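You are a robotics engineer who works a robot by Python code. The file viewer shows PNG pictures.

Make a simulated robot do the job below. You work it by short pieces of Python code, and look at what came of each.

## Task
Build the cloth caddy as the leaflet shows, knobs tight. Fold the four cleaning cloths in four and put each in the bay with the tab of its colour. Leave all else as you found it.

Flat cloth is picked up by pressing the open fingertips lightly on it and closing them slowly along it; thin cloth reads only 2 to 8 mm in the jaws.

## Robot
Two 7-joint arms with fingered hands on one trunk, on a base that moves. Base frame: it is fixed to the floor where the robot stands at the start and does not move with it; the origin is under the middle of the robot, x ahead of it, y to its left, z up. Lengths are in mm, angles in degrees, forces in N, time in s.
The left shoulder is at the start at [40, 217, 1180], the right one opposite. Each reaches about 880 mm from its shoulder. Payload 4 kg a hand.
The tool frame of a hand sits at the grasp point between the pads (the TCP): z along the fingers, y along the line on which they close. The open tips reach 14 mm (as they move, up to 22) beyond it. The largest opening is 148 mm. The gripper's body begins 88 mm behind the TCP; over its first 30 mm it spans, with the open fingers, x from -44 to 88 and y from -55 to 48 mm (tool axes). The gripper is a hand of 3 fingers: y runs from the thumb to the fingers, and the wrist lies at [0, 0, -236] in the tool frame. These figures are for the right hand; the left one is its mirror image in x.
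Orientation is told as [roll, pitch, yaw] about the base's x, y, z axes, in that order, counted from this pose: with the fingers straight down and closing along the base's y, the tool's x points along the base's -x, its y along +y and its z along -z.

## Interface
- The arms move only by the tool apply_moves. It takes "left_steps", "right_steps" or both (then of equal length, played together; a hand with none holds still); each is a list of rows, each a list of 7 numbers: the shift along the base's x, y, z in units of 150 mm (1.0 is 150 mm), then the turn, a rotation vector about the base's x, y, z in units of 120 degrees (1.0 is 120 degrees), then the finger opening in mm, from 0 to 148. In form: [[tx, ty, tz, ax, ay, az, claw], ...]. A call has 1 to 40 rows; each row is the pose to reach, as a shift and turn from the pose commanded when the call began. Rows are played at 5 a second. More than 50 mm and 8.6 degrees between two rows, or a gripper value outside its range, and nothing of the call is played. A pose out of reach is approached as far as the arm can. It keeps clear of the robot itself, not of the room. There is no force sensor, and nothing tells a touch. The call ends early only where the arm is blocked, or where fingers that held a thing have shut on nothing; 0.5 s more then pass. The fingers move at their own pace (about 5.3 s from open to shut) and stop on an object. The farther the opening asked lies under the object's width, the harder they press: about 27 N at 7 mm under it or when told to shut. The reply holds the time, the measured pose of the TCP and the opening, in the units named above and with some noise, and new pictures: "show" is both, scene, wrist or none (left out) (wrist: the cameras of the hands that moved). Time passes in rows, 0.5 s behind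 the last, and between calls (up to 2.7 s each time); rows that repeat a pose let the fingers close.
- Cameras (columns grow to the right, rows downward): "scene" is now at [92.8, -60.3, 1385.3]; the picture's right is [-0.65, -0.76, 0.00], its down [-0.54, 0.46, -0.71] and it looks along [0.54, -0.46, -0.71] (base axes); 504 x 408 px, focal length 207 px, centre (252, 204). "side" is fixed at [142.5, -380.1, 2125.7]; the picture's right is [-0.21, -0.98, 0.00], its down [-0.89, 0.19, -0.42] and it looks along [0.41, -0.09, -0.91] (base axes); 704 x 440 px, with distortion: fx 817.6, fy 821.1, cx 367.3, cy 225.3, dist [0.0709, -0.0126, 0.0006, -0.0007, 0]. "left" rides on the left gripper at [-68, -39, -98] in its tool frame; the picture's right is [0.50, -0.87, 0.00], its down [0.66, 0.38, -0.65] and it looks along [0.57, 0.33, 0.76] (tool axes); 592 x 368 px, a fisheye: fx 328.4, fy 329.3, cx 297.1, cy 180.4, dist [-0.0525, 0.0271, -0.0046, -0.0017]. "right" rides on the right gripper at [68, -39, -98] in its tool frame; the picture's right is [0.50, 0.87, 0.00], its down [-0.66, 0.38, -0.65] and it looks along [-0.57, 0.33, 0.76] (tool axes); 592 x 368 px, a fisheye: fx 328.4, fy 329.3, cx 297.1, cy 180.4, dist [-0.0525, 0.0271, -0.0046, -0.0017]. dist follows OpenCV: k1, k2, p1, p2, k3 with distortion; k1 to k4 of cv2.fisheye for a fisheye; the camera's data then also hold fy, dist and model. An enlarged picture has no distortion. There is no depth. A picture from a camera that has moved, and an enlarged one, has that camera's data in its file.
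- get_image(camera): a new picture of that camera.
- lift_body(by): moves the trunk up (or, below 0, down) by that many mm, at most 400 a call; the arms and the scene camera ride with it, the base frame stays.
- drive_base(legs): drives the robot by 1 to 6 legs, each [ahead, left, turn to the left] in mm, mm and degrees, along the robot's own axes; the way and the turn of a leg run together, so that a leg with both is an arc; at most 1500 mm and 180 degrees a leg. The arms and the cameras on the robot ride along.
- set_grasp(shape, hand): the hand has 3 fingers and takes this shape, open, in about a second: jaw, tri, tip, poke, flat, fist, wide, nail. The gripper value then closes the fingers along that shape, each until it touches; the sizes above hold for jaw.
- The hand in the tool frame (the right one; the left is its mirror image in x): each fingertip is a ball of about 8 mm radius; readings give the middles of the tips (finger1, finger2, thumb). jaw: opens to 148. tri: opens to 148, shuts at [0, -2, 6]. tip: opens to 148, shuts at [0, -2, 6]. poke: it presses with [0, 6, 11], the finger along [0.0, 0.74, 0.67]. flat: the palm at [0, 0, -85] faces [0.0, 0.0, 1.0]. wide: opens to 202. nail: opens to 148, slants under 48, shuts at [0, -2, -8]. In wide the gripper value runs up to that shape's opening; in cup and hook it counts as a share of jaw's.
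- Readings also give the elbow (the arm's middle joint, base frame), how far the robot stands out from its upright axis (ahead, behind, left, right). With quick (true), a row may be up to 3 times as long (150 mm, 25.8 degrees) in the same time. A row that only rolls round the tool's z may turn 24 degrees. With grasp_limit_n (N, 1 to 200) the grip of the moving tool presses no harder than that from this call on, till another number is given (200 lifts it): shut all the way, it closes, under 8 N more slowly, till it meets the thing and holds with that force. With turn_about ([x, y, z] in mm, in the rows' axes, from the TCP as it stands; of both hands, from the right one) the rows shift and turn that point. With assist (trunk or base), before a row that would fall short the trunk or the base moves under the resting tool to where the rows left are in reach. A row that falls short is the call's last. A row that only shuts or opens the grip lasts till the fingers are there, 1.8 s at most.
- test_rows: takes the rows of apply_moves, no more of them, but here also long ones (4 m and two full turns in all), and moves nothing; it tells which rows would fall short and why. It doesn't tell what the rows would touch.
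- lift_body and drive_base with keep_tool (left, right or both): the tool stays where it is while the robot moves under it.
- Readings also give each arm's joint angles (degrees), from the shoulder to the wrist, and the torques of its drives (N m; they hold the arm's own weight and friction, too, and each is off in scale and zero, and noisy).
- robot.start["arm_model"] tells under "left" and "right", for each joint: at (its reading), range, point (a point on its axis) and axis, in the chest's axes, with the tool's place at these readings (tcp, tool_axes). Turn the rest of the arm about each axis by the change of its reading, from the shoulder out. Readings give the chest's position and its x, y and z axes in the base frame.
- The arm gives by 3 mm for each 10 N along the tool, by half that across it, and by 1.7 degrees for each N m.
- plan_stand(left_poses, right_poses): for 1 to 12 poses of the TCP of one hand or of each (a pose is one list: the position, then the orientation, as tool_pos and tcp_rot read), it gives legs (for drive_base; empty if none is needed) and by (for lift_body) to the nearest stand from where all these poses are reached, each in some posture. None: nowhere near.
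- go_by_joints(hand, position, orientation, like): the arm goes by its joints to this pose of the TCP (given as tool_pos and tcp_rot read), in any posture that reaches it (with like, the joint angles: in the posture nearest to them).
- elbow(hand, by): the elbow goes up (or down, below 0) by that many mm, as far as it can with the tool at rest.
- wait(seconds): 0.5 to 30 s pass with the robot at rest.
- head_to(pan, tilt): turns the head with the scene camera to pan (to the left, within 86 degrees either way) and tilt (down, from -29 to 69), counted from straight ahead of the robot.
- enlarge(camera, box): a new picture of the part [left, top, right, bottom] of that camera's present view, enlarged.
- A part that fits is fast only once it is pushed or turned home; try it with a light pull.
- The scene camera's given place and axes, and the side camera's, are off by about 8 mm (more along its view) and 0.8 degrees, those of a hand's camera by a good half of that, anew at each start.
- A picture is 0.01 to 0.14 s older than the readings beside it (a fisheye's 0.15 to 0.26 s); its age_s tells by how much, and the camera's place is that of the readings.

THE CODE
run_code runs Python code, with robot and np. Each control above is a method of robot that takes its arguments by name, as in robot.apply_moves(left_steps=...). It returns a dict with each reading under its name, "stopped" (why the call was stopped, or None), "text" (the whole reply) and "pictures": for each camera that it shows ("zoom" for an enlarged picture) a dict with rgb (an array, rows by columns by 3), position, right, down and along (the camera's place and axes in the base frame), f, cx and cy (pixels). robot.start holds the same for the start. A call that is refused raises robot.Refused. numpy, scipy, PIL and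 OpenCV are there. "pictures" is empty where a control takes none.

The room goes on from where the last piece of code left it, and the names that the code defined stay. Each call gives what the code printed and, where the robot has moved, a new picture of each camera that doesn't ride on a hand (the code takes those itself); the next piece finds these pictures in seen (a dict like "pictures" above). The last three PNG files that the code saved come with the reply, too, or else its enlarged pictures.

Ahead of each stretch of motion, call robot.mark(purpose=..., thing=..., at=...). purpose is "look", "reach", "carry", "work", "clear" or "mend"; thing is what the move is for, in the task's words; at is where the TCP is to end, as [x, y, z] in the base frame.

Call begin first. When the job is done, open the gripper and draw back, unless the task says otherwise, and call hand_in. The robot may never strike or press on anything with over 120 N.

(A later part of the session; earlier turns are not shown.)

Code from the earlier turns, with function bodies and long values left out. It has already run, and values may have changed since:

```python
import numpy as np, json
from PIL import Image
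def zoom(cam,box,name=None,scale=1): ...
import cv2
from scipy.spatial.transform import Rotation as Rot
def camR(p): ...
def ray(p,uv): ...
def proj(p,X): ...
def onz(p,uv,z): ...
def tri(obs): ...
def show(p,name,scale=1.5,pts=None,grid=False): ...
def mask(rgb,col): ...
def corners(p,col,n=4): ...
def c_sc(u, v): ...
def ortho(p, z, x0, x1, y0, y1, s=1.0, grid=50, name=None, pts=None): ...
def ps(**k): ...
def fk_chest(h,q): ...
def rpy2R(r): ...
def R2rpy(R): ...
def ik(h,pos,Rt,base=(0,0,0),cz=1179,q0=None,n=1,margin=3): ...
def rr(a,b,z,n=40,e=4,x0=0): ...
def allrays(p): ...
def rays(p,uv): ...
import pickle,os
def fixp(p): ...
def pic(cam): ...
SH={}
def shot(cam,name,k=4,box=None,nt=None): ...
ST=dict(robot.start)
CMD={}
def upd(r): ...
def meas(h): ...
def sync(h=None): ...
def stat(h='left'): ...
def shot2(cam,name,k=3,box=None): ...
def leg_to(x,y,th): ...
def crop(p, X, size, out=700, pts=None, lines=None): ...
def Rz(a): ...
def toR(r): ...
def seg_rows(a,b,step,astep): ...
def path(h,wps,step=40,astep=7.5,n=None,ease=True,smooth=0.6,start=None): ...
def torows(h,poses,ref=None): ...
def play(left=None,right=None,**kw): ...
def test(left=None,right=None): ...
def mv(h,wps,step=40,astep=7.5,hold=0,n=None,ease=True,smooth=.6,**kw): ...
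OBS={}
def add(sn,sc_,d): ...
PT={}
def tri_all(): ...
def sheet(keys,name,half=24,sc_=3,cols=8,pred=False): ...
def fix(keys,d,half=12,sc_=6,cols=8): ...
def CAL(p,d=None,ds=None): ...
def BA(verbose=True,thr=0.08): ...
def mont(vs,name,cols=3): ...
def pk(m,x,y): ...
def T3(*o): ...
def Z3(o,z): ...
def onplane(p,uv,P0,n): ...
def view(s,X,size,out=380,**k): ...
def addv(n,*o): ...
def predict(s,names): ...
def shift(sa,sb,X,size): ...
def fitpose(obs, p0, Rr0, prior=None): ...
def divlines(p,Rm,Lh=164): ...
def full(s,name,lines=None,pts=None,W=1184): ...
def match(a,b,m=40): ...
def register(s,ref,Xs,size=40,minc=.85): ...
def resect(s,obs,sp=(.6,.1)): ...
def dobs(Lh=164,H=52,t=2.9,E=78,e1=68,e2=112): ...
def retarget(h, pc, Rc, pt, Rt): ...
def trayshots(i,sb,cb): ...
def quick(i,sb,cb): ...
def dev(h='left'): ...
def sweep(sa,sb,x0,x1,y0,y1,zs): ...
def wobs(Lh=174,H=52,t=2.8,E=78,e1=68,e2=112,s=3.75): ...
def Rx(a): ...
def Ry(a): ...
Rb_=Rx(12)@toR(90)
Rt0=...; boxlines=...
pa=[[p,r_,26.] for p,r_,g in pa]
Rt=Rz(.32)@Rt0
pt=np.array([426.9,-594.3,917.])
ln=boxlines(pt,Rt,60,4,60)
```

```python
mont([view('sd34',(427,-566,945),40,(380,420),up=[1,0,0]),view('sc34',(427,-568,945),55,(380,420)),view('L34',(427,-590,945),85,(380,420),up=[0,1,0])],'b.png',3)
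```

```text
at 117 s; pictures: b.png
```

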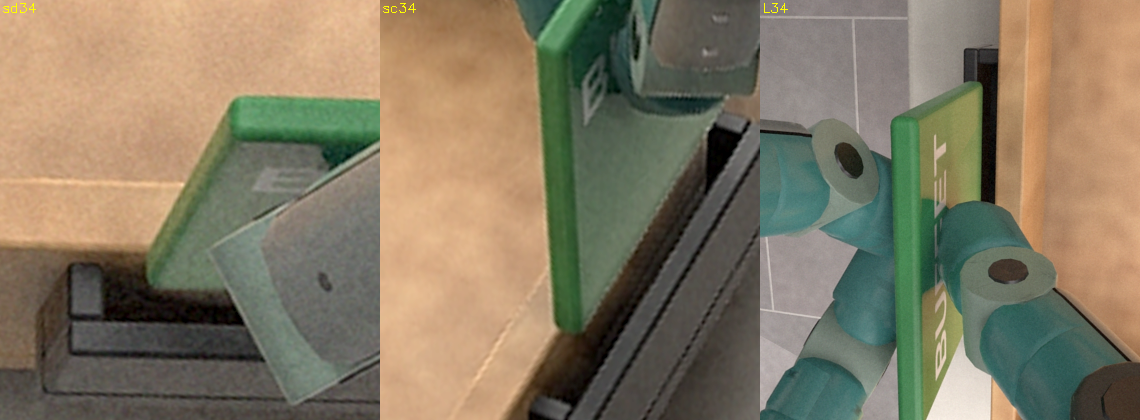

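```python
t=2.4
p1,R1=fitpose([((-30,t,60),('b',231,95)),((-30,-t,60),('b',229,141)),((-30,-t,0),('b',146,290)),((-30,t,60),('b',536,37)),((-30,-t,60),('b',569,48)),((-30,t,0),('b',555,328)),((-30,-t,0),('b',584,335)),((30,-t,0),('b',724,108)),((-30,t,60),('b',921,116)),((-30,-t,60),('b',890,116)),((-30,t,0),('b',983,80))],pt,Rt,prior=[9,9,9,5,3,3])
print(p1,Rot.from_matrix(R1@Rt.T).as_rotvec(degrees=True).round(2).tolist())
ln=boxlines(p1,R1,60,4.8,60)
hold=lambda c: boxlines(np.array([c[0],c[1],888.]),Rt,62.7,6.5,19.3)
ln+=hold((426.9,-594.3))
mont([view('sd34',(427,-594,935),100,lines=ln,up=[1,0,0]),view('sc34',(427,-594,935),100,lines=ln),view('L34',(427,-594,945),110,lines=ln,up=[0,1,0])],'b.png',3)
```

```text
fit res [0.2 0.5 0.5 0.9 0.8 0.9 1.1 5.1 2.  1.8 0.6] sd [0.3, 0.52, 0.78, 0.55, 0.36, 0.49]
[ 427.  -594.7  920.8] [-0.08, 2.35, 1.61]
at 117 s; pictures: b.png
```

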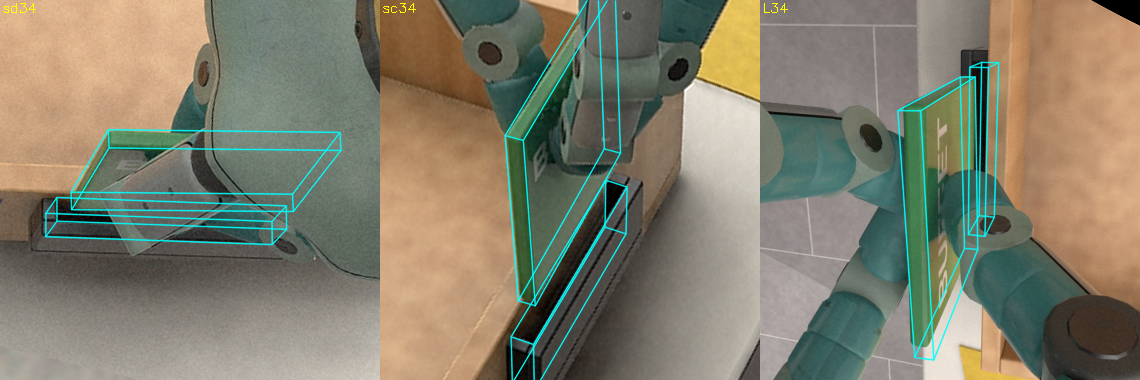

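```python
keys=predict('L10',['sL','sR','FLt','FLb','gFR','gNR','gNL','Rf','Rb','BRt','pLbl','pLbr'])+predict('L11',['sL','sR','Rf','Rb','gNL'])+predict('L29',['bFL','bNL','bFR','gFL'])+predict('L34',['hG1','FRt'])+predict('L12',['sL','pLbl','pLbr','gNL','bFR'])+predict('L30',['gFL','gNL','gFR','bFR','FLt','FLb','bNR'])+predict('L9',['gFR','gNR','hY1','hY2','Rf'])
sheet(keys,'a.png',half=24,sc_=3); print(len(keys))
```

```text
38
at 117 s; pictures: a.png
```

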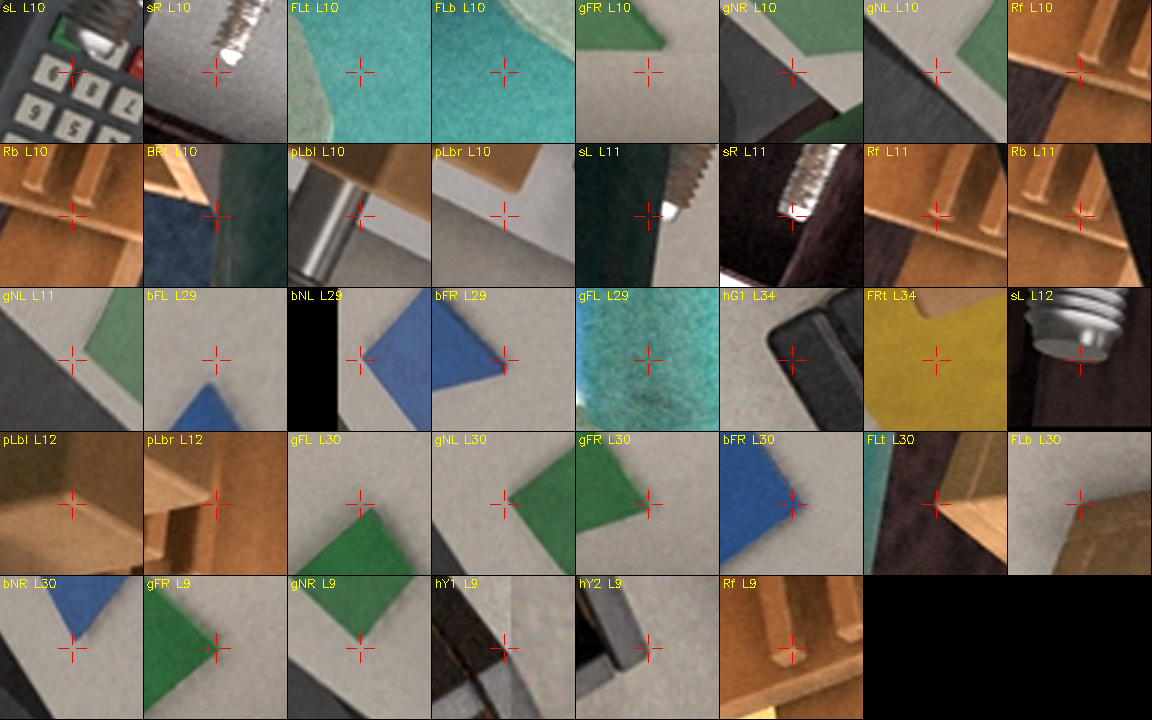

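```python
fix(keys,dict(enumerate([(95,45),(231,57),None,None,(668,47),(806,58),(957,53),(1092,53),(85,200),None,None,(519,194),None,(798,214),(943,207),(1086,209),(83,352),(209,381),(364,360),(508,372),None,(764,336),(924,318),(1070,347),(73,497),(212,500),(369,505),(508,499),(649,508),(803,509),(936,504),(1080,503),(75,641),(219,652),(360,641),(506,653),(649,659),(789,657)])),half=24,sc_=3)
mont([view('sd34',(427,-566,945),40,(380,420),up=[1,0,0]),view('sc34',(427,-568,945),55,(380,420)),view('L34',(427,-590,945),85,(380,420),up=[0,1,0])],'b.png',3)
addv('tg1',('b',231,95),('b',536,37),('b',921,116)); addv('tg2',('b',229,141),('b',569,48),('b',890,116)); addv('tg3',('b',555,328),('b',983,80)); addv('tg4',('b',146,290),('b',584,335))
addv('hG1',('b',70,354),('b',964,48))
def tie(s,ref,names,size=40):
    for n in names:
        if (n,ref) not in OBS: continue
        a=view(ref,PT[n],size,140,up=[1,0,0],gain=False); b=view(s,PT[n],size,140,up=[1,0,0],gain=False); d,c=match(a['raw'],b['raw'],30)
        if c>.9:
            ua=proj(a,a['position']+100*rays(a['par'],OBS[(n,ref)]))[0]; OBS[(n,s)]=proj(b['par'],b['position']+100*rays(b,ua+d))[0]
tie('sc34','scene3',['FLt','FRt','BLt','BRt','sR','hG1','hG2','gFR'])
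old={n:PT[n].copy() for n in PT}
BA()
for n in ['FLt','FRt','BLt','BRt','sL','sR','hB1','hB2','hG1','hG2','hY1','hY2','hP1','hP2','gNL','bNL','gFR','tg1','tg2','tg3','tg4']: print(n,PT[n],PT[n]-old.get(n,PT[n]))
Image.new('RGB',(8,8)).save('t.png'); os.remove('b.png')
```

```text
left [-0.93, -2.4, 3.65, -0.16, -0.14, 0.07] +- [0.44, 0.6, 0.73, 0.06, 0.07, 0.06]
right [1.52, 2.9, 2.05, 0.28, -0.05, -0.27] +- [0.81, 1.01, 0.89, 0.13, 0.12, 0.11]
scene [-4.07, 1.93, -14.28, -0.06, 0.04, -0.77] +- [1.0, 1.34, 0.9, 0.11, 0.09, 0.08]
side [-7.42, 1.07, 4.91, -0.08, 0.13, -0.39] +- [1.89, 2.27, 1.45, 0.1, 0.08, 0.05]
rms mm 0.33 bad [(('dnR', 'scene2'), np.float64(1.1)), (('dnL', 'scene2'), np.float64(1.1)), (('hG1', 'sc34'), np.float64(1.1))]
{'L1': [0.01, -1.16, -0.1, -0.11, -0.01, 0.02], 'L10': [-0.05, 0.36, 1.84, -0.11, 0.11, -0.08], 'L2': [-0.37, 0.34, -1.07, 0.18, 0.19, -0.25], 'L3': [0.25, 0.55, -0.78, 0.0, -0.11, 0.08], 'L34': [0.07, -0.33, 1.19, -0.18, -0.06, -0.01], 'L4': [-0.06, -0.46, 0.12, -0.29, -0.01, -0.39], 'L9': [0.11, -0.09, -0.24, 0.19, 0.04, 0.09]}
FLt [ 428.7 -320.5  910.5] [-0.1  0.2 -1.1]
FRt [ 430.7 -685.8  912.2] [-0.3  0.8 -1.7]
BLt [ 774.1 -319.1  910.4] [-0.6 -0.1 -1.1]
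BRt [ 776.2 -684.8  911.3] [-0.8  0.5 -1.3]
sL [ 601.4 -311.8 1030.5] [-0.5 -0.1 -1.4]
sR [ 603.5 -692.  1032.6] [-0.5  0.4 -1.4]
hB1 [ 418.3 -378.6  906.1] [-0.1  0.3 -1.3]
hB2 [ 418.9 -448.1  905.9] [-0.2  0.4 -1.4]
hG1 [ 419.2 -558.8  902.9] [-0.9  0.9 -0.4]
hG2 [ 420.1 -628.5  906. ] [-0.3  0.5 -1.7]
hY1 [ 784.8 -376.9  906. ] [-0.6 -0.  -1.2]
hY2 [ 784.9 -446.7  906.2] [-0.7  0.  -1. ]
hP1 [ 785.6 -556.9  906.2] [-0.8  0.2 -1.3]
hP2 [ 785.8 -626.5  906.5] [-0.8  0.2 -1.4]
gNL [408.4 -27.7 850.8] [ 0.2 -0.  -1.1]
bNL [409.4 248.2 850.2] [ 0.3 -0.4 -1. ]
gFR [ 655.8 -285.   851.9] [-0.5 -0.  -1. ]
tg1 [ 431.  -564.5  978. ] [0. 0. 0.]
tg2 [ 425.9 -564.6  978.3] [0. 0. 0.]
tg3 [ 427.9 -565.4  918.4] [0. 0. 0.]
tg4 [ 423.4 -564.8  919.6] [0. 0. 0.]
at 117 s; pictures: t.png
```

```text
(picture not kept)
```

```python
robot.mark(purpose='work',thing='green tab into its pocket',at=[422,-594,932])
p1=np.array([426.2,-595.0,919.]); R1=Rz(1.0)@Ry(2.8)@Rt; pt=np.array([426.6,-593.6,914.])
P,Rn=retarget('left',p1,R1,pt,Rt)
mv('left',[(P,Rn,None,3),(P+[0,0,-14],None,None,4)],smooth=0); dev()
trayshots(35,[410,310,520,400],[240,200,420,330]); pt=pt+[0,0,-14]; ln=boxlines(pt,Rt,60,4.8,60)
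mont([view('sd35',(427,-580,925),70,lines=ln,up=[1,0,0]),view('sc35',(427,-594,925),90,lines=ln),view('L35',(427,-590,930),100,lines=ln,up=[0,1,0])],'b.png',3)
```

```text
left t 119.6 pos [422.0, -593.8, 943.6] rot [-3.1, -12.2, 90.0] w 3.0 q [86.3, 24.3, -83.7, 86.9, -135.7, 132.7, 88.8] stopped None
dev [ 0.3  0.1 -0.2] [ 0.2 -0.2  0. ] tq [17.61, 0.04, 5.91, 0.28, 0.0, 0.15, 0.04]
sc35 reg 4 [-0.11, -0.01, 0.1, -0.04, -0.0, 0.03] res [0.1 0.  0.  0.1]
at 120 s; pictures: scene, side, b.png
```

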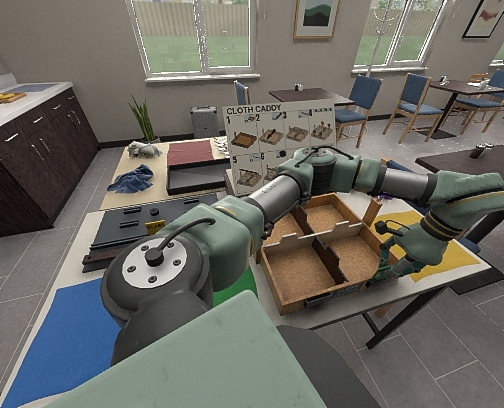

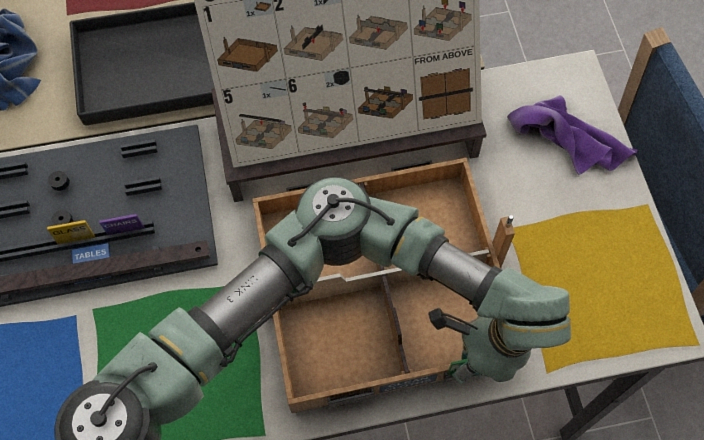

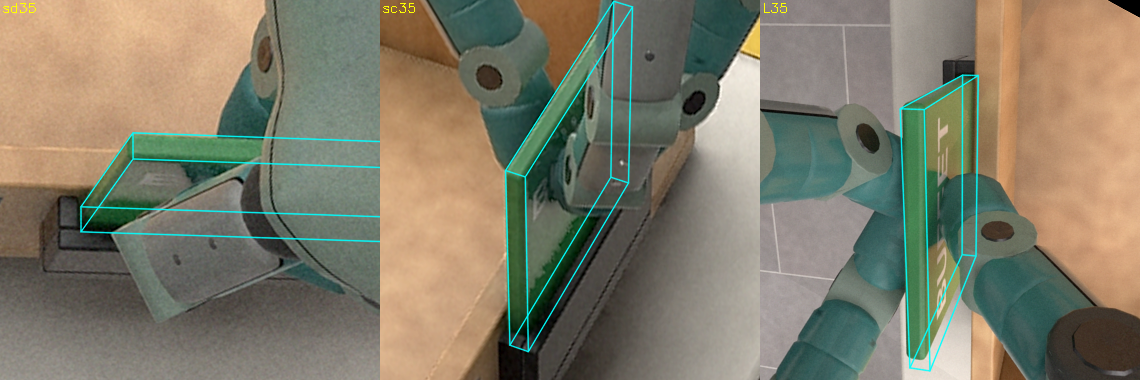

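```python
P=CMD['left'][0].copy()
mv('left',[(P+[0,0,-14],None,None,4)]); dev()
mv('left',[(P+[0,0,-20],None,None,3)]); dev()
quick(36,[410,310,520,400],[240,200,420,330]); pt=np.array([426.6,-593.6,887.]); ln=boxlines(pt,Rt,60,4.8,60)
mont([view('sd36',(427,-580,915),70,lines=ln,up=[1,0,0]),view('sc36',(427,-594,915),100,lines=ln)],'b.png',2)
```

```text
left t 121.1 pos [421.6, -593.4, 931.6] rot [-3.1, -12.1, 89.9] w 3.0 q [84.9, 24.3, -83.7, 87.0, -136.2, 131.5, 89.5] stopped None
dev [-0.1  0.5  1.8] [ 0.1 -0.2 -0.1] tq [16.42, 0.39, 5.34, 0.21, 0.0, 0.07, 0.06]
left t 122.2 pos [421.3, -593.6, 930.6] rot [-3.1, -12.0, 90.0] w 3.5 q [84.8, 24.2, -83.7, 86.7, -136.3, 131.2, 89.5] stopped None
dev [-0.4  0.3  6.8] [-0.  -0.2  0. ] tq [11.59, 0.28, 2.94, 0.65, -0.31, -0.67, 0.0]
sc36 reg 3 [-0.02, -0.07, 0.07, -0.04, -0.0, 0.01] res [0.1 0.  0.1]
at 122 s; pictures: scene, side, b.png
```

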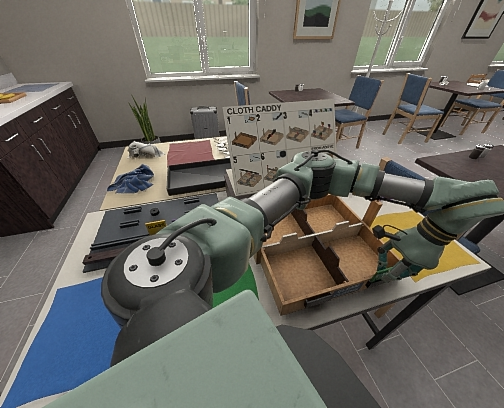

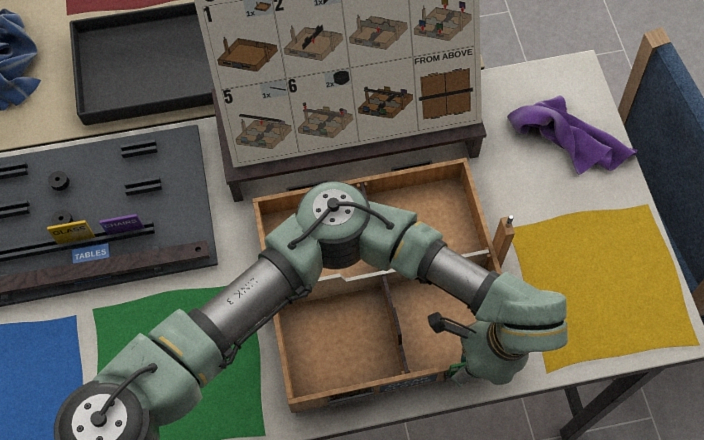

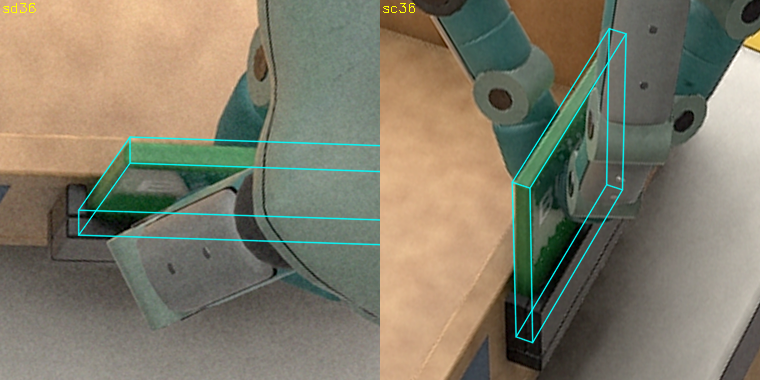

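```python
robot.mark(purpose='clear',thing='green tab',at=[430,-590,985])
P,Rn,_=CMD['left']
mv('left',[((P[0],P[1],932),None,14,9),(None,None,26)],n=2,hold=1)
def planeimg(s,x0,k,y0,y1,z0,z1,sc_=1.5):
    Y,Zz=np.meshgrid(np.arange(y1,y0,-1/sc_),np.arange(z1,z0,-1/sc_)); X=x0+k*(Zz-942); p=CAL(SH[s]); uv=proj(p,np.c_[X.ravel(),Y.ravel(),Zz.ravel()]).astype(np.float32)
    g=cv2.remap(cv2.GaussianBlur(cv2.cvtColor(p['rgb'],cv2.COLOR_RGB2GRAY),(0,0),1),uv[:,0].reshape(X.shape),uv[:,1].reshape(X.shape),cv2.INTER_LINEAR).astype(np.float32)
    return cv2.GaussianBlur(g,(0,0),1.5)-cv2.GaussianBlur(g,(0,0),10)
for y0,y1 in [(-480,-330),(-720,-560)]:
    best=max(((np.corrcoef(planeimg('side0',x0,k,y0,y1,950,1130,.8).ravel(),planeimg('scene3',x0,k,y0,y1,950,1130,.8).ravel())[0,1],x0,k) for x0 in np.arange(812,834,2.) for k in np.arange(.14,.42,.02)))
    print(best)
print(tri([(CAL(SH['L12']),np.array([971,282])*1.5),(CAL(SH['L5']),np.array([835,461])*1.5),(CAL(SH['side0']),np.array([233.3,167.3])*5)]))
print('stand corner',tri([(CAL(SH['L12']),np.array([899,263])*1.5),(CAL(SH['L5']),np.array([791,453])*1.5)]))
Image.new('RGB',(8,8)).save('t.png')
```

```text
left t 123.4 pos [422.0, -593.4, 932.0] rot [-3.1, -12.2, 89.9] w 25.8 q [85.0, 24.3, -83.8, 87.0, -136.0, 131.5, 89.4] stopped None
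(np.float64(0.5888081034935956), np.float64(832.0), np.float64(0.3999999999999999))
(np.float64(0.674033124271229), np.float64(832.0), np.float64(0.3999999999999999))
(array([ 821.1, -299.2,  941. ]), [1.6, 1.3, 0.6])
stand corner (array([ 799.6, -289.3,  929.9]), [0.5, 0.5])
at 123 s; pictures: scene, side, t.png
```

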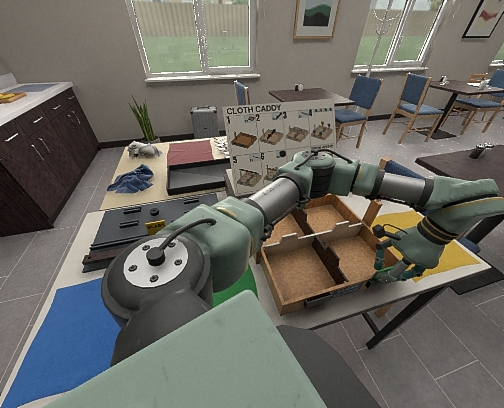

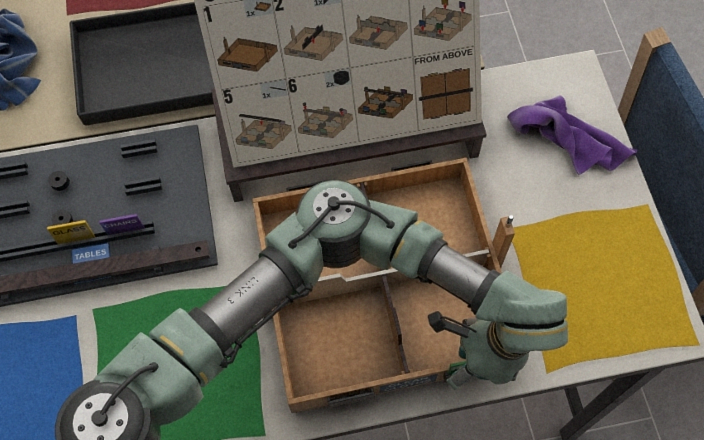

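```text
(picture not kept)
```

```python
for y0,y1 in [(-480,-330),(-720,-560)]:
    best=max(((np.corrcoef(planeimg('side0',x0,k,y0,y1,950,1100,.6).ravel(),planeimg('scene3',x0,k,y0,y1,950,1100,.6).ravel())[0,1],x0,k) for x0 in np.arange(814,832,2.) for k in np.arange(.36,.7,.02)))
    print(best)
# hand outline: joints of the shut hand, from the head camera and the hand camera
P,Rh=np.array(SH['sc31']['st']['left_tool_pos']),rpy2R(SH['sc31']['st']['left_tcp_rot'])
g=[]
for z in range(-240,21,20): g.append(P+np.array([[x,0,z] for x in np.linspace(-100,100,9)])@Rh.T)
for x in range(-100,101,20): g.append(P+np.array([[x,0,z] for z in np.linspace(-240,20,9)])@Rh.T)
q=shot2('scene','tmp',5,[330,150,504,300]); P2,Rh2=meas('left'); g2=[(a-P)@Rh@Rh2.T+P2 for a in g]
mont([view('sc31',P+Rh@[0,0,-60],260,570,lines=g),view('tmp',P2+Rh2@[0,0,-90],320,570,lines=g2)],'a.png',2)
```

```text
(np.float64(0.997011392515393), np.float64(820.0), np.float64(0.5800000000000002))
(np.float64(0.9951879440095622), np.float64(820.0), np.float64(0.5800000000000002))
at 123 s; pictures: a.png
```

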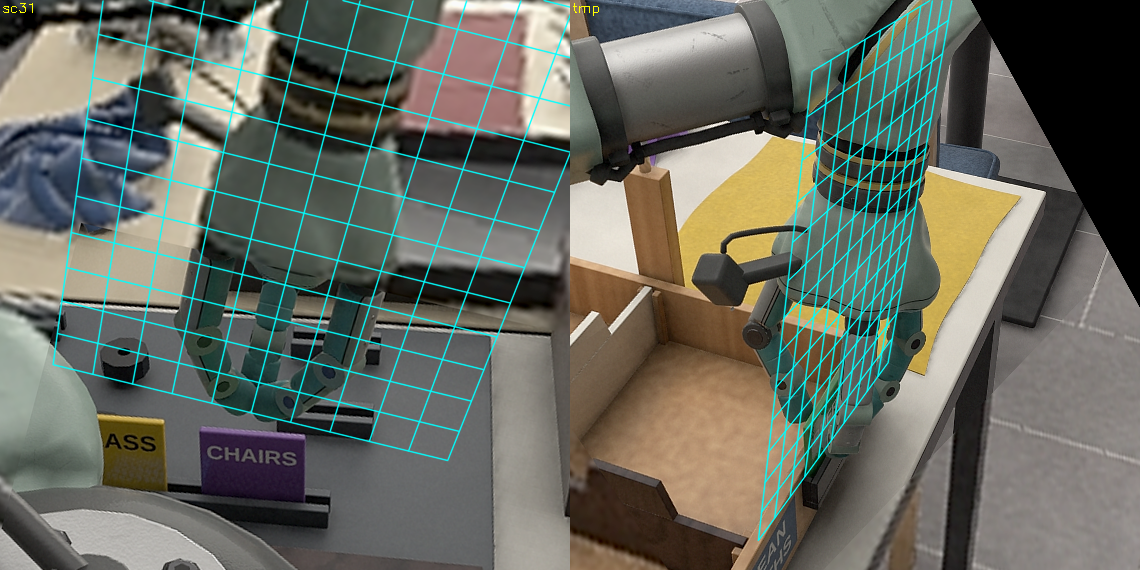

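```python
pa=path('left',[((424,-596,985),None,26,20),((560,-520,1010),Rx(6)@toR(55),26),((700,-400,1010),10,26),((735,-200,1010),-45,26),((786,-30,975),-90,26),((786.5,-22,945),-90,26,20)],step=42,astep=8.2)
test(left=pa+path('left',[((786.5,-22,910),None,None),((786,-25,985),None,None),((740,-200,990),None,None),((745,-400,990),None,None),((782,-412,975),None,None),((782,-412,939),None,None),((782,-592,990),None,None),((782,-592,939),None,None)],start=pa[-1]))
Image.new('RGB',(8,8)).save('t.png')
```

```text
test: every row is in reach
left fingertips at the last pose, as now bent (base frame): [[793.0, -609.0, 933.0], [792.0, -575.0, 934.0], [761.0, -592.0, 933.0]]
at 123 s; pictures: scene, side, t.png
```

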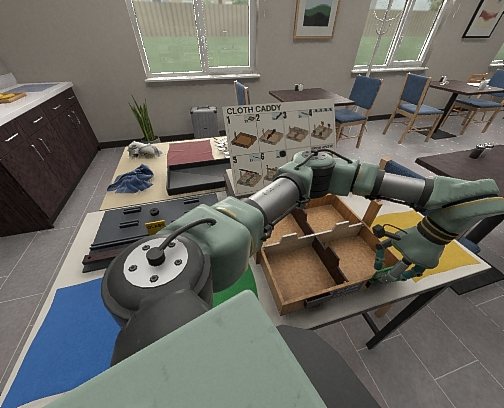

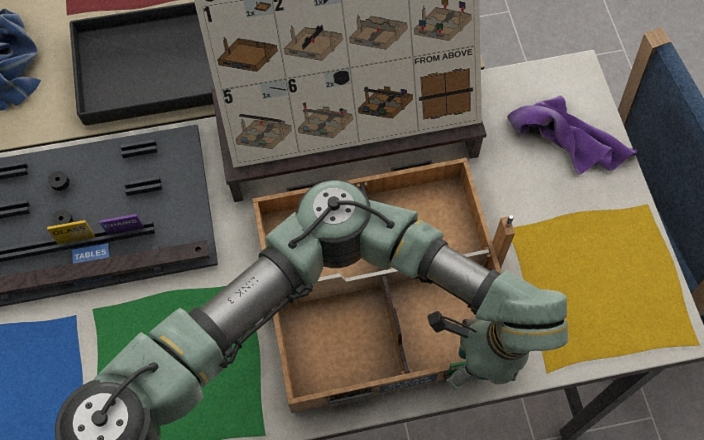

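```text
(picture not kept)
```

```python
robot.mark(purpose='reach',thing='yellow tab',at=[786.5,-22,910])
play(left=pa); stat(); shot2('left','L37',3)
full('L37','a.png',boxlines(np.array([781.5,-22,858.]),Ry(3)@Rt0,60,4.8,60)+boxlines(np.array([781.5,-102.6,858.]),Ry(3)@Rt0,60,4.8,60))
```

```text
left t 130.5 pos [786.0, -22.2, 945.2] rot [-0.4, 0.0, -90.2] w 26.0 q [88.8, 134.8, -89.2, 110.9, -124.1, 109.3, -164.8] stopped None
at 131 s; pictures: scene, side, a.png
```

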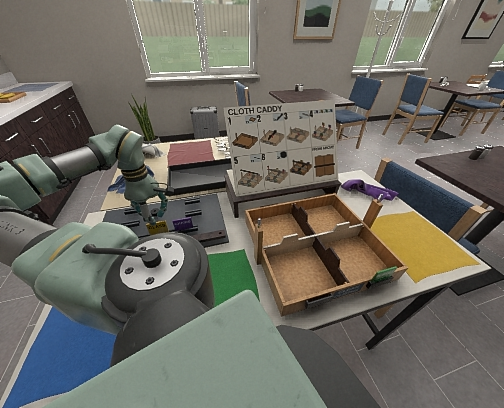

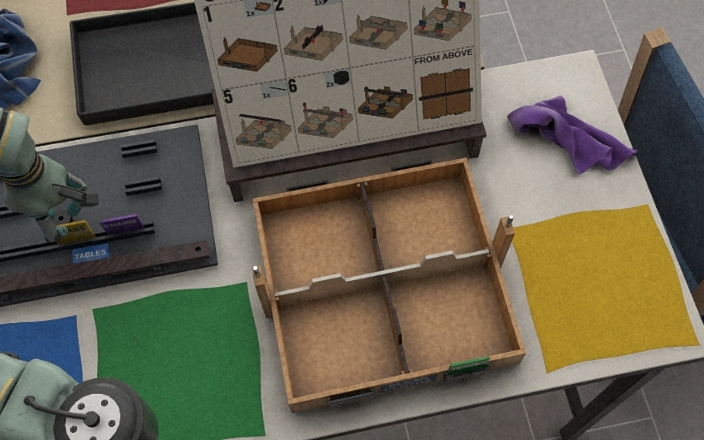

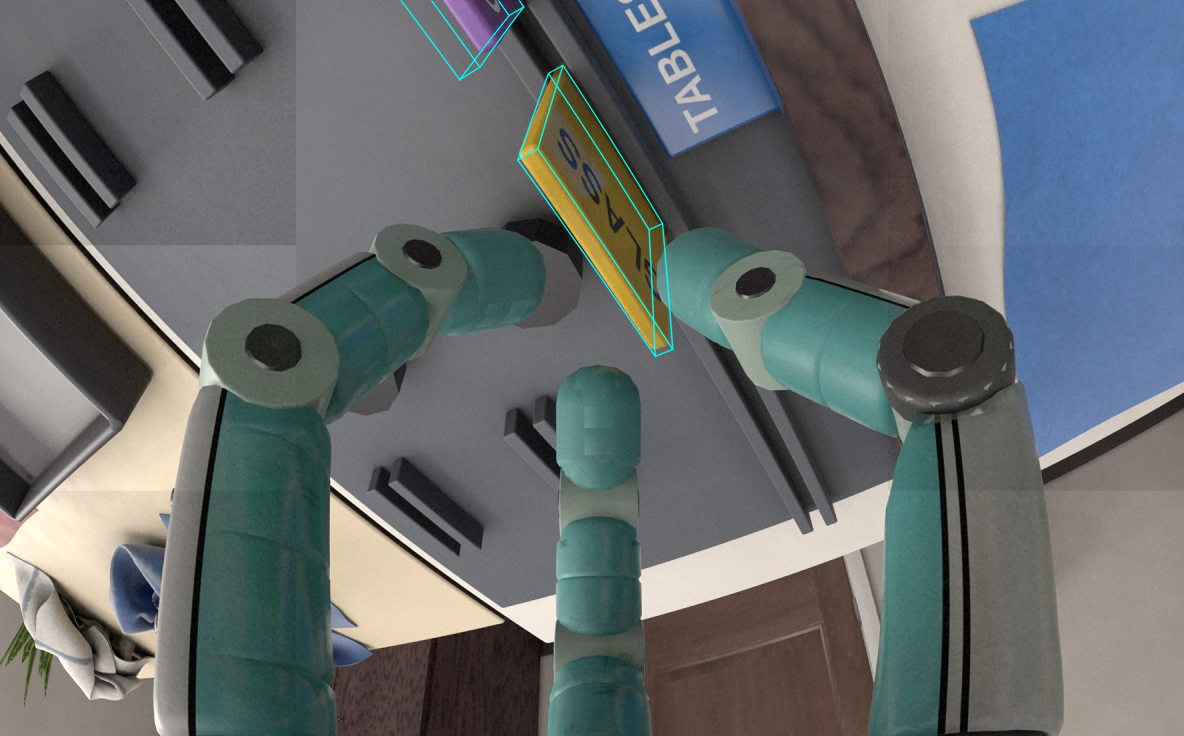

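```python
def trim(h='left',k=.6):
    p,Rm=meas(h); CMD[h][0]=CMD[h][0]+k*(p-CMD[h][0]); CMD[h][1]=Rot.from_rotvec(k*Rot.from_matrix(Rm@CMD[h][1].T).as_rotvec()).as_matrix()@CMD[h][1]
trim()
mv('left',[((785.8,-22,908.5),-90,24)],step=16)
mv('left',[(None,None,0)],n=1,hold=2,grasp_limit_n=20); print(ST['left_fingertips'])
robot.mark(purpose='carry',thing='yellow tab',at=[781,-411.8,938])
mv('left',[((785.8,-22,925),None,None,10),((782,-28,985),None,None,18),((750,-130,990),None,None),((748,-330,990),None,None),((775,-405,985),None,None),((781,-411.8,968),-89.7,None,10)],step=19); print(ST['left_fingertips'])
trayshots(38,[260,140,370,230],[240,170,330,250])
pt=np.array([778.0,-411.8,917.]); ln=boxlines(pt,Rt,60,4.8,60)+hold((778,-411.8))
mont([view('sd38',(778,-412,935),100,lines=ln,up=[1,0,0]),view('sc38',(778,-412,940),110,lines=ln),view('L38',(778,-412,945),100,lines=ln,up=[0,1,0])],'b.png',3)
```

```text
left t 132.1 pos [785.8, -22.0, 908.4] rot [0.0, -0.1, -90.2] w 25.2 q [89.7, 134.8, -95.9, 111.0, -123.3, 101.3, -160.7] stopped None
left t 134.2 pos [785.4, -22.2, 908.2] rot [0.0, -0.1, -90.2] w 5.8 q [89.7, 134.8, -96.0, 111.0, -123.3, 101.3, -160.7] stopped None
[[-6.1, 5.7, 3.4], [3.6, 5.2, 5.1], [-0.3, -10.9, 5.4]]
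left t 140.7 pos [781.2, -411.6, 968.0] rot [0.3, 0.0, -89.9] w 5.8 q [78.1, 77.9, -69.7, 93.5, -134.6, 122.4, -132.7] stopped None
[[-6.1, 5.7, 3.4], [3.6, 5.2, 5.1], [-0.3, -10.9, 5.4]]
sc38 reg 7 [0.5, 0.0, 0.16, -0.05, 0.05, 0.01] res [0.2 0.1 0.1 0.2 0.1 0.  0.2]
at 141 s; pictures: scene, side, b.png
```

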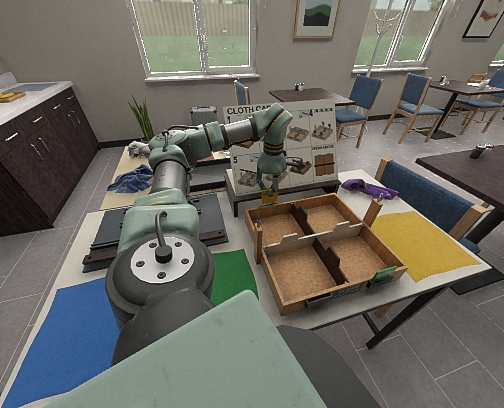

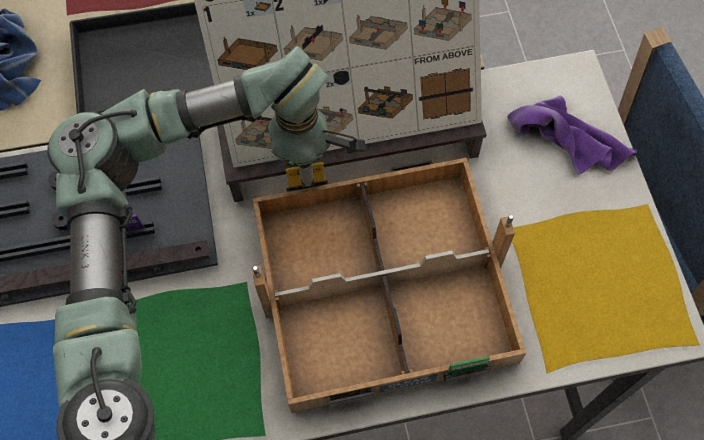

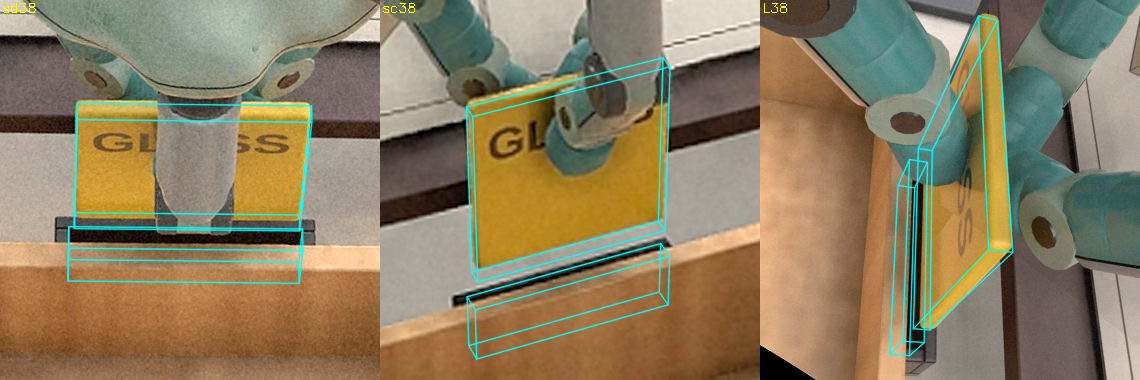

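```python
p1,R1=fitpose([((-30,t,60),('b',76,100)),((-30,-t,60),('b',76,117)),((30,t,60),('b',311,101)),((30,-t,60),('b',311,118)),((-30,-t,0),('b',75,219)),((30,-t,0),('b',301,219)),
((-30,t,60),('b',466,99)),((-30,-t,60),('b',473,107)),((-30,-t,0),('b',477,269)),((30,-t,0),('b',664,220)),((30,-t,60),('b',990,249)),((30,t,60),('b',1011,249)),((-30,-t,60),('b',979,15)),((-30,t,60),('b',996,15)),((30,-t,0),('b',921,328)),((30,t,0),('b',938,329))],pt,Rt,prior=[9,9,9,5,5,5])
print(p1,Rot.from_matrix(R1@Rt.T).as_rotvec(degrees=True).round(2).tolist())
robot.mark(purpose='work',thing='yellow tab into its pocket',at=[779,-411.8,938])
pt=np.array([778.0,-411.8,913.]); P,Rn=retarget('left',p1,R1,pt,Rt)
mv('left',[(P,Rn,None,3),(P+[0,0,-12],None,None,4)],smooth=0); dev()
trayshots(39,[260,140,370,230],[240,170,330,250]); pt=pt+[0,0,-12]; ln=boxlines(pt,Rt,60,4.8,60)
mont([view('sd39',(778,-412,925),100,lines=ln,up=[1,0,0]),view('sc39',(778,-412,930),110,lines=ln),view('L39',(778,-412,925),100,lines=ln,up=[0,1,0])],'b.png',3)
```

```text
fit res [0.5 0.5 0.4 0.5 0.3 0.3 0.5 1.  0.8 0.2 0.7 0.9 1.2 0.8 0.1 0.1] sd [0.28, 0.19, 0.34, 0.24, 0.29, 0.31]
[ 779.9 -412.2  919.3] [-0.21, -2.16, -0.09]
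left t 142.5 pos [780.7, -411.6, 957.6] rot [-1.7, -0.2, -89.3] w 6.2 q [75.9, 77.8, -69.1, 91.4, -131.7, 119.7, -132.3] stopped None
dev [-0.2 -0.1  7.9] [-0.4 -0.5  0.3] tq [3.65, 1.51, 2.3, 0.14, 0.11, -0.13, -0.04]
sc39 reg 7 [0.55, -0.12, 0.51, -0.04, 0.07, 0.03] res [0.1 0.5 0.  0.6 0.  0.1 0.1]
at 142 s; pictures: scene, side, b.png
```

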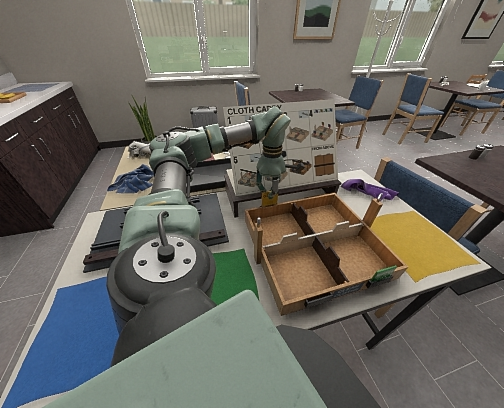

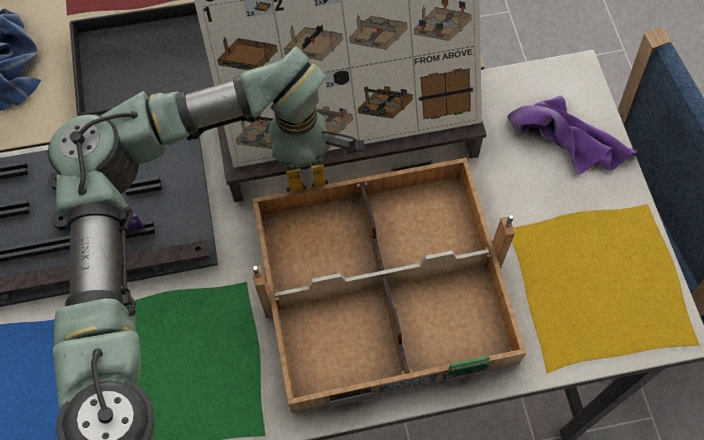

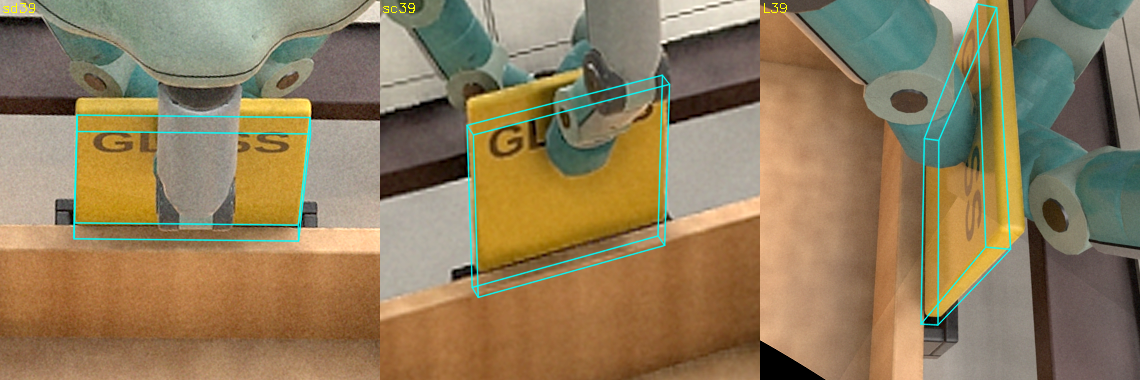

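```python
P=CMD['left'][0].copy()
mv('left',[(P+[0,0,10.5],None,None,6),(P+[1.2,0,11.5],None,None,6)],smooth=0); dev()
trayshots(40,[260,140,370,230],[240,170,330,250]); pt=np.array([778.0,-411.8,912.]); ln=boxlines(pt,Rt,60,4.8,60)
mont([view('sd40',(778,-412,925),90,570,lines=ln,up=[1,0,0]),view('L40',(778,-425,925),60,570,lines=ln+hold((778,-411.8)),up=[0,1,0])],'b.png',2)
```

```text
left t 144.0 pos [782.3, -411.2, 961.2] rot [-1.9, 0.3, -89.4] w 6.0 q [77.0, 77.7, -69.5, 91.2, -132.5, 121.4, -133.4] stopped None
dev [0.2 0.3 0. ] [ 0.1 -0.3  0.2] tq [10.26, 3.73, 6.67, 0.22, -0.1, 0.14, -0.02]
sc40 reg 7 [0.44, 0.05, 0.3, -0.06, 0.07, 0.02] res [0.2 0.2 0.  0.2 0.1 0.  0.2]
at 144 s; pictures: scene, side, b.png
```

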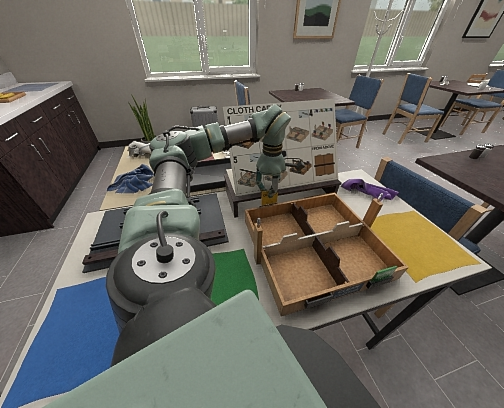

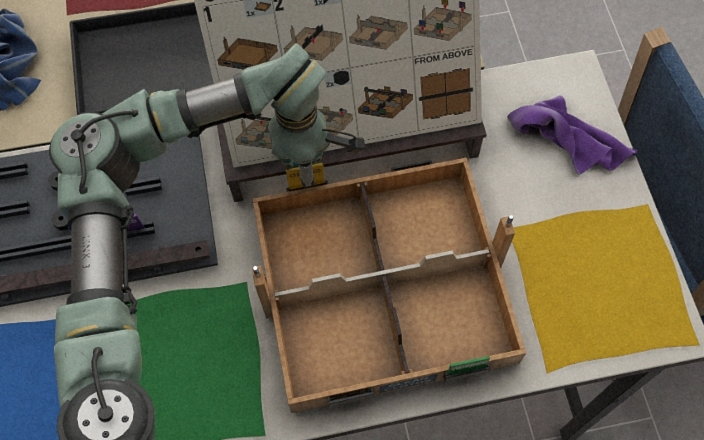

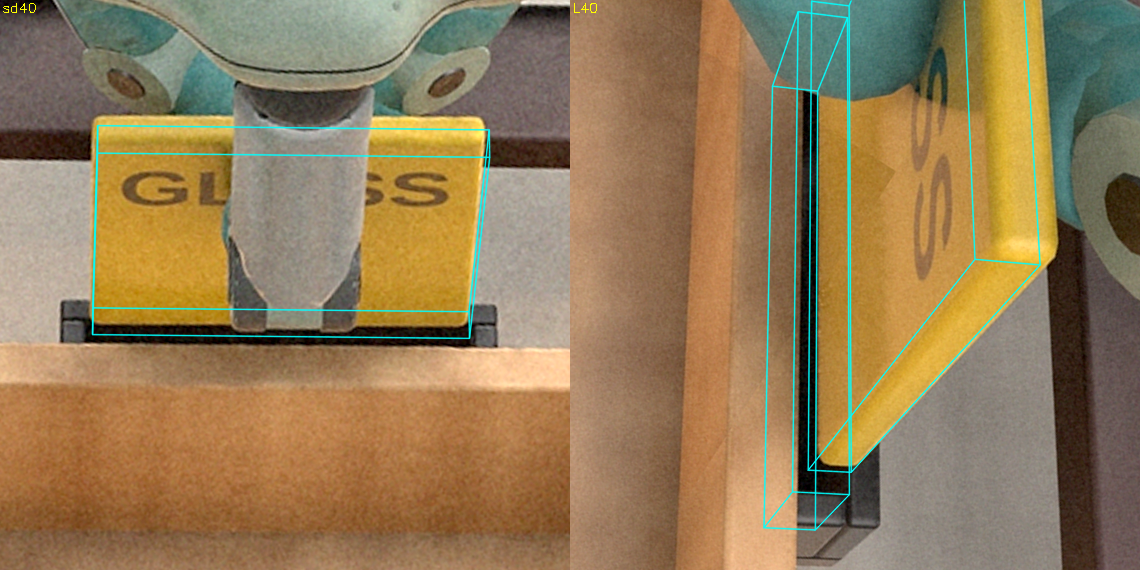

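```python
def descend(h,steps,lim=2.2,d0=(0,0,0),step=4):
    P=CMD[h][0].copy()+np.array(d0)
    for s in steps:
        mv(h,[(P+[0,0,-s],None,None,step)]); d=dev(h)
        if d[2]>lim: return False
    return True
descend('left',[7,12,24,31],d0=(-.6,-.3,0))
quick(41,[260,140,370,230],[240,170,330,250]); pt=np.array([778.0,-411.8,887.]); ln=boxlines(pt,Rt,60,4.8,60)
mont([view('sd41',(778,-412,925),100,lines=ln,up=[1,0,0]),view('sc41',(778,-412,930),110,lines=ln)],'b.png',2)
```

```text
left t 145.2 pos [781.7, -411.3, 954.4] rot [-1.9, 0.3, -89.3] w 6.0 q [75.9, 77.7, -69.3, 91.4, -131.8, 119.9, -132.5] stopped None
dev [0.2 0.5 0.2] [ 0.1 -0.3  0.3] tq [9.52, 3.84, 6.04, 0.67, -0.1, 0.01, -0.06]
left t 146.2 pos [782.0, -411.5, 949.5] rot [-1.9, 0.3, -89.4] w 6.0 q [75.1, 77.7, -69.3, 91.4, -131.4, 118.8, -132.0] stopped None
dev [0.5 0.3 0.3] [ 0.1 -0.3  0.2] tq [9.02, 4.49, 6.75, 0.13, -0.02, -0.16, 0.01]
left t 147.7 pos [782.0, -412.1, 937.4] rot [-1.9, 0.3, -89.4] w 6.0 q [73.3, 77.6, -69.2, 91.3, -130.4, 116.2, -130.6] stopped None
dev [ 0.5 -0.3  0.2] [ 0.1 -0.3  0.2] tq [9.89, 5.45, 6.77, 0.69, 0.1, -0.07, 0.06]
left t 148.8 pos [780.9, -412.2, 934.6] rot [-1.7, 0.0, -89.4] w 6.0 q [72.5, 77.7, -69.1, 91.5, -130.0, 115.0, -130.0] stopped None
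dev [-0.6 -0.4  4.4] [-0.2 -0.5  0.2] tq [6.64, 4.12, 4.38, -0.31, -0.34, -0.35, 0.03]
sc41 reg 7 [0.49, 0.01, 0.56, -0.06, 0.08, 0.03] res [0.2 0.5 0.  0.4 0.  0.  0.1]
at 149 s; pictures: scene, side, b.png
```

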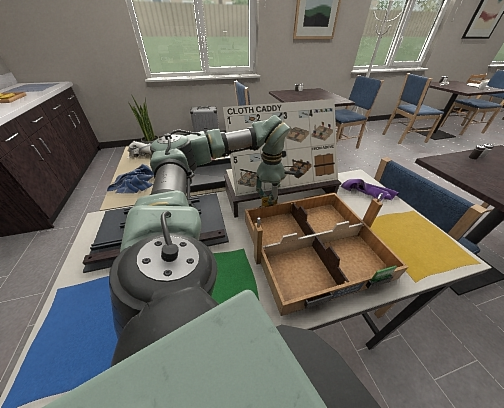

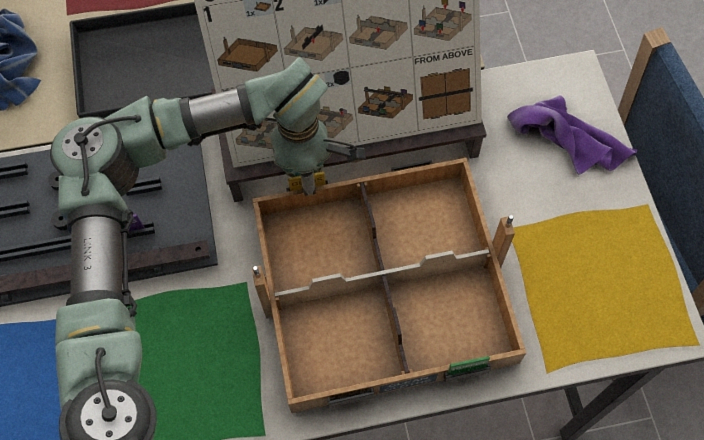

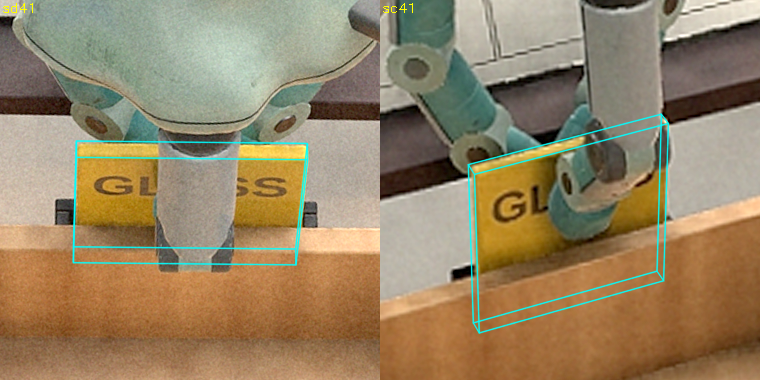

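```python
robot.mark(purpose='clear',thing='yellow tab',at=[778,-411,985])
P,Rn,_=CMD['left']; P=np.array([P[0],P[1],935.5])
play(left=[[P,Rn,12],[P+[-.5,0,0],Rn,17],[P+[-1,0,0],Rn,18],[P+[-1,0,0],Rn,18]]); stat()
robot.mark(purpose='reach',thing='purple tab',at=[786,-103,909])
mv('left',[(P+[-1.5,0,15],None,18,10),(P+[-3,0,50],None,24,20),((760,-300,995),-90,26),((785,-115,975),-90,26),((785.5,-105,945),-90,26,20)],step=40)
shot2('left','L42',3)
full('L42','a.png',boxlines(np.array([781.5,-102.6,858.]),Ry(3)@Rt0,60,4.8,60))
```

```text
left t 150.6 pos [779.6, -411.7, 936.4] rot [-1.9, 0.2, -89.4] w 17.2 q [72.9, 77.7, -69.1, 91.7, -130.2, 115.8, -130.1] stopped None
left t 154.1 pos [785.8, -104.9, 945.3] rot [0.1, 0.0, -89.9] w 24.2 q [85.7, 124.8, -87.9, 114.5, -122.1, 106.1, -149.3] stopped None
at 154 s; pictures: scene, side, a.png
```

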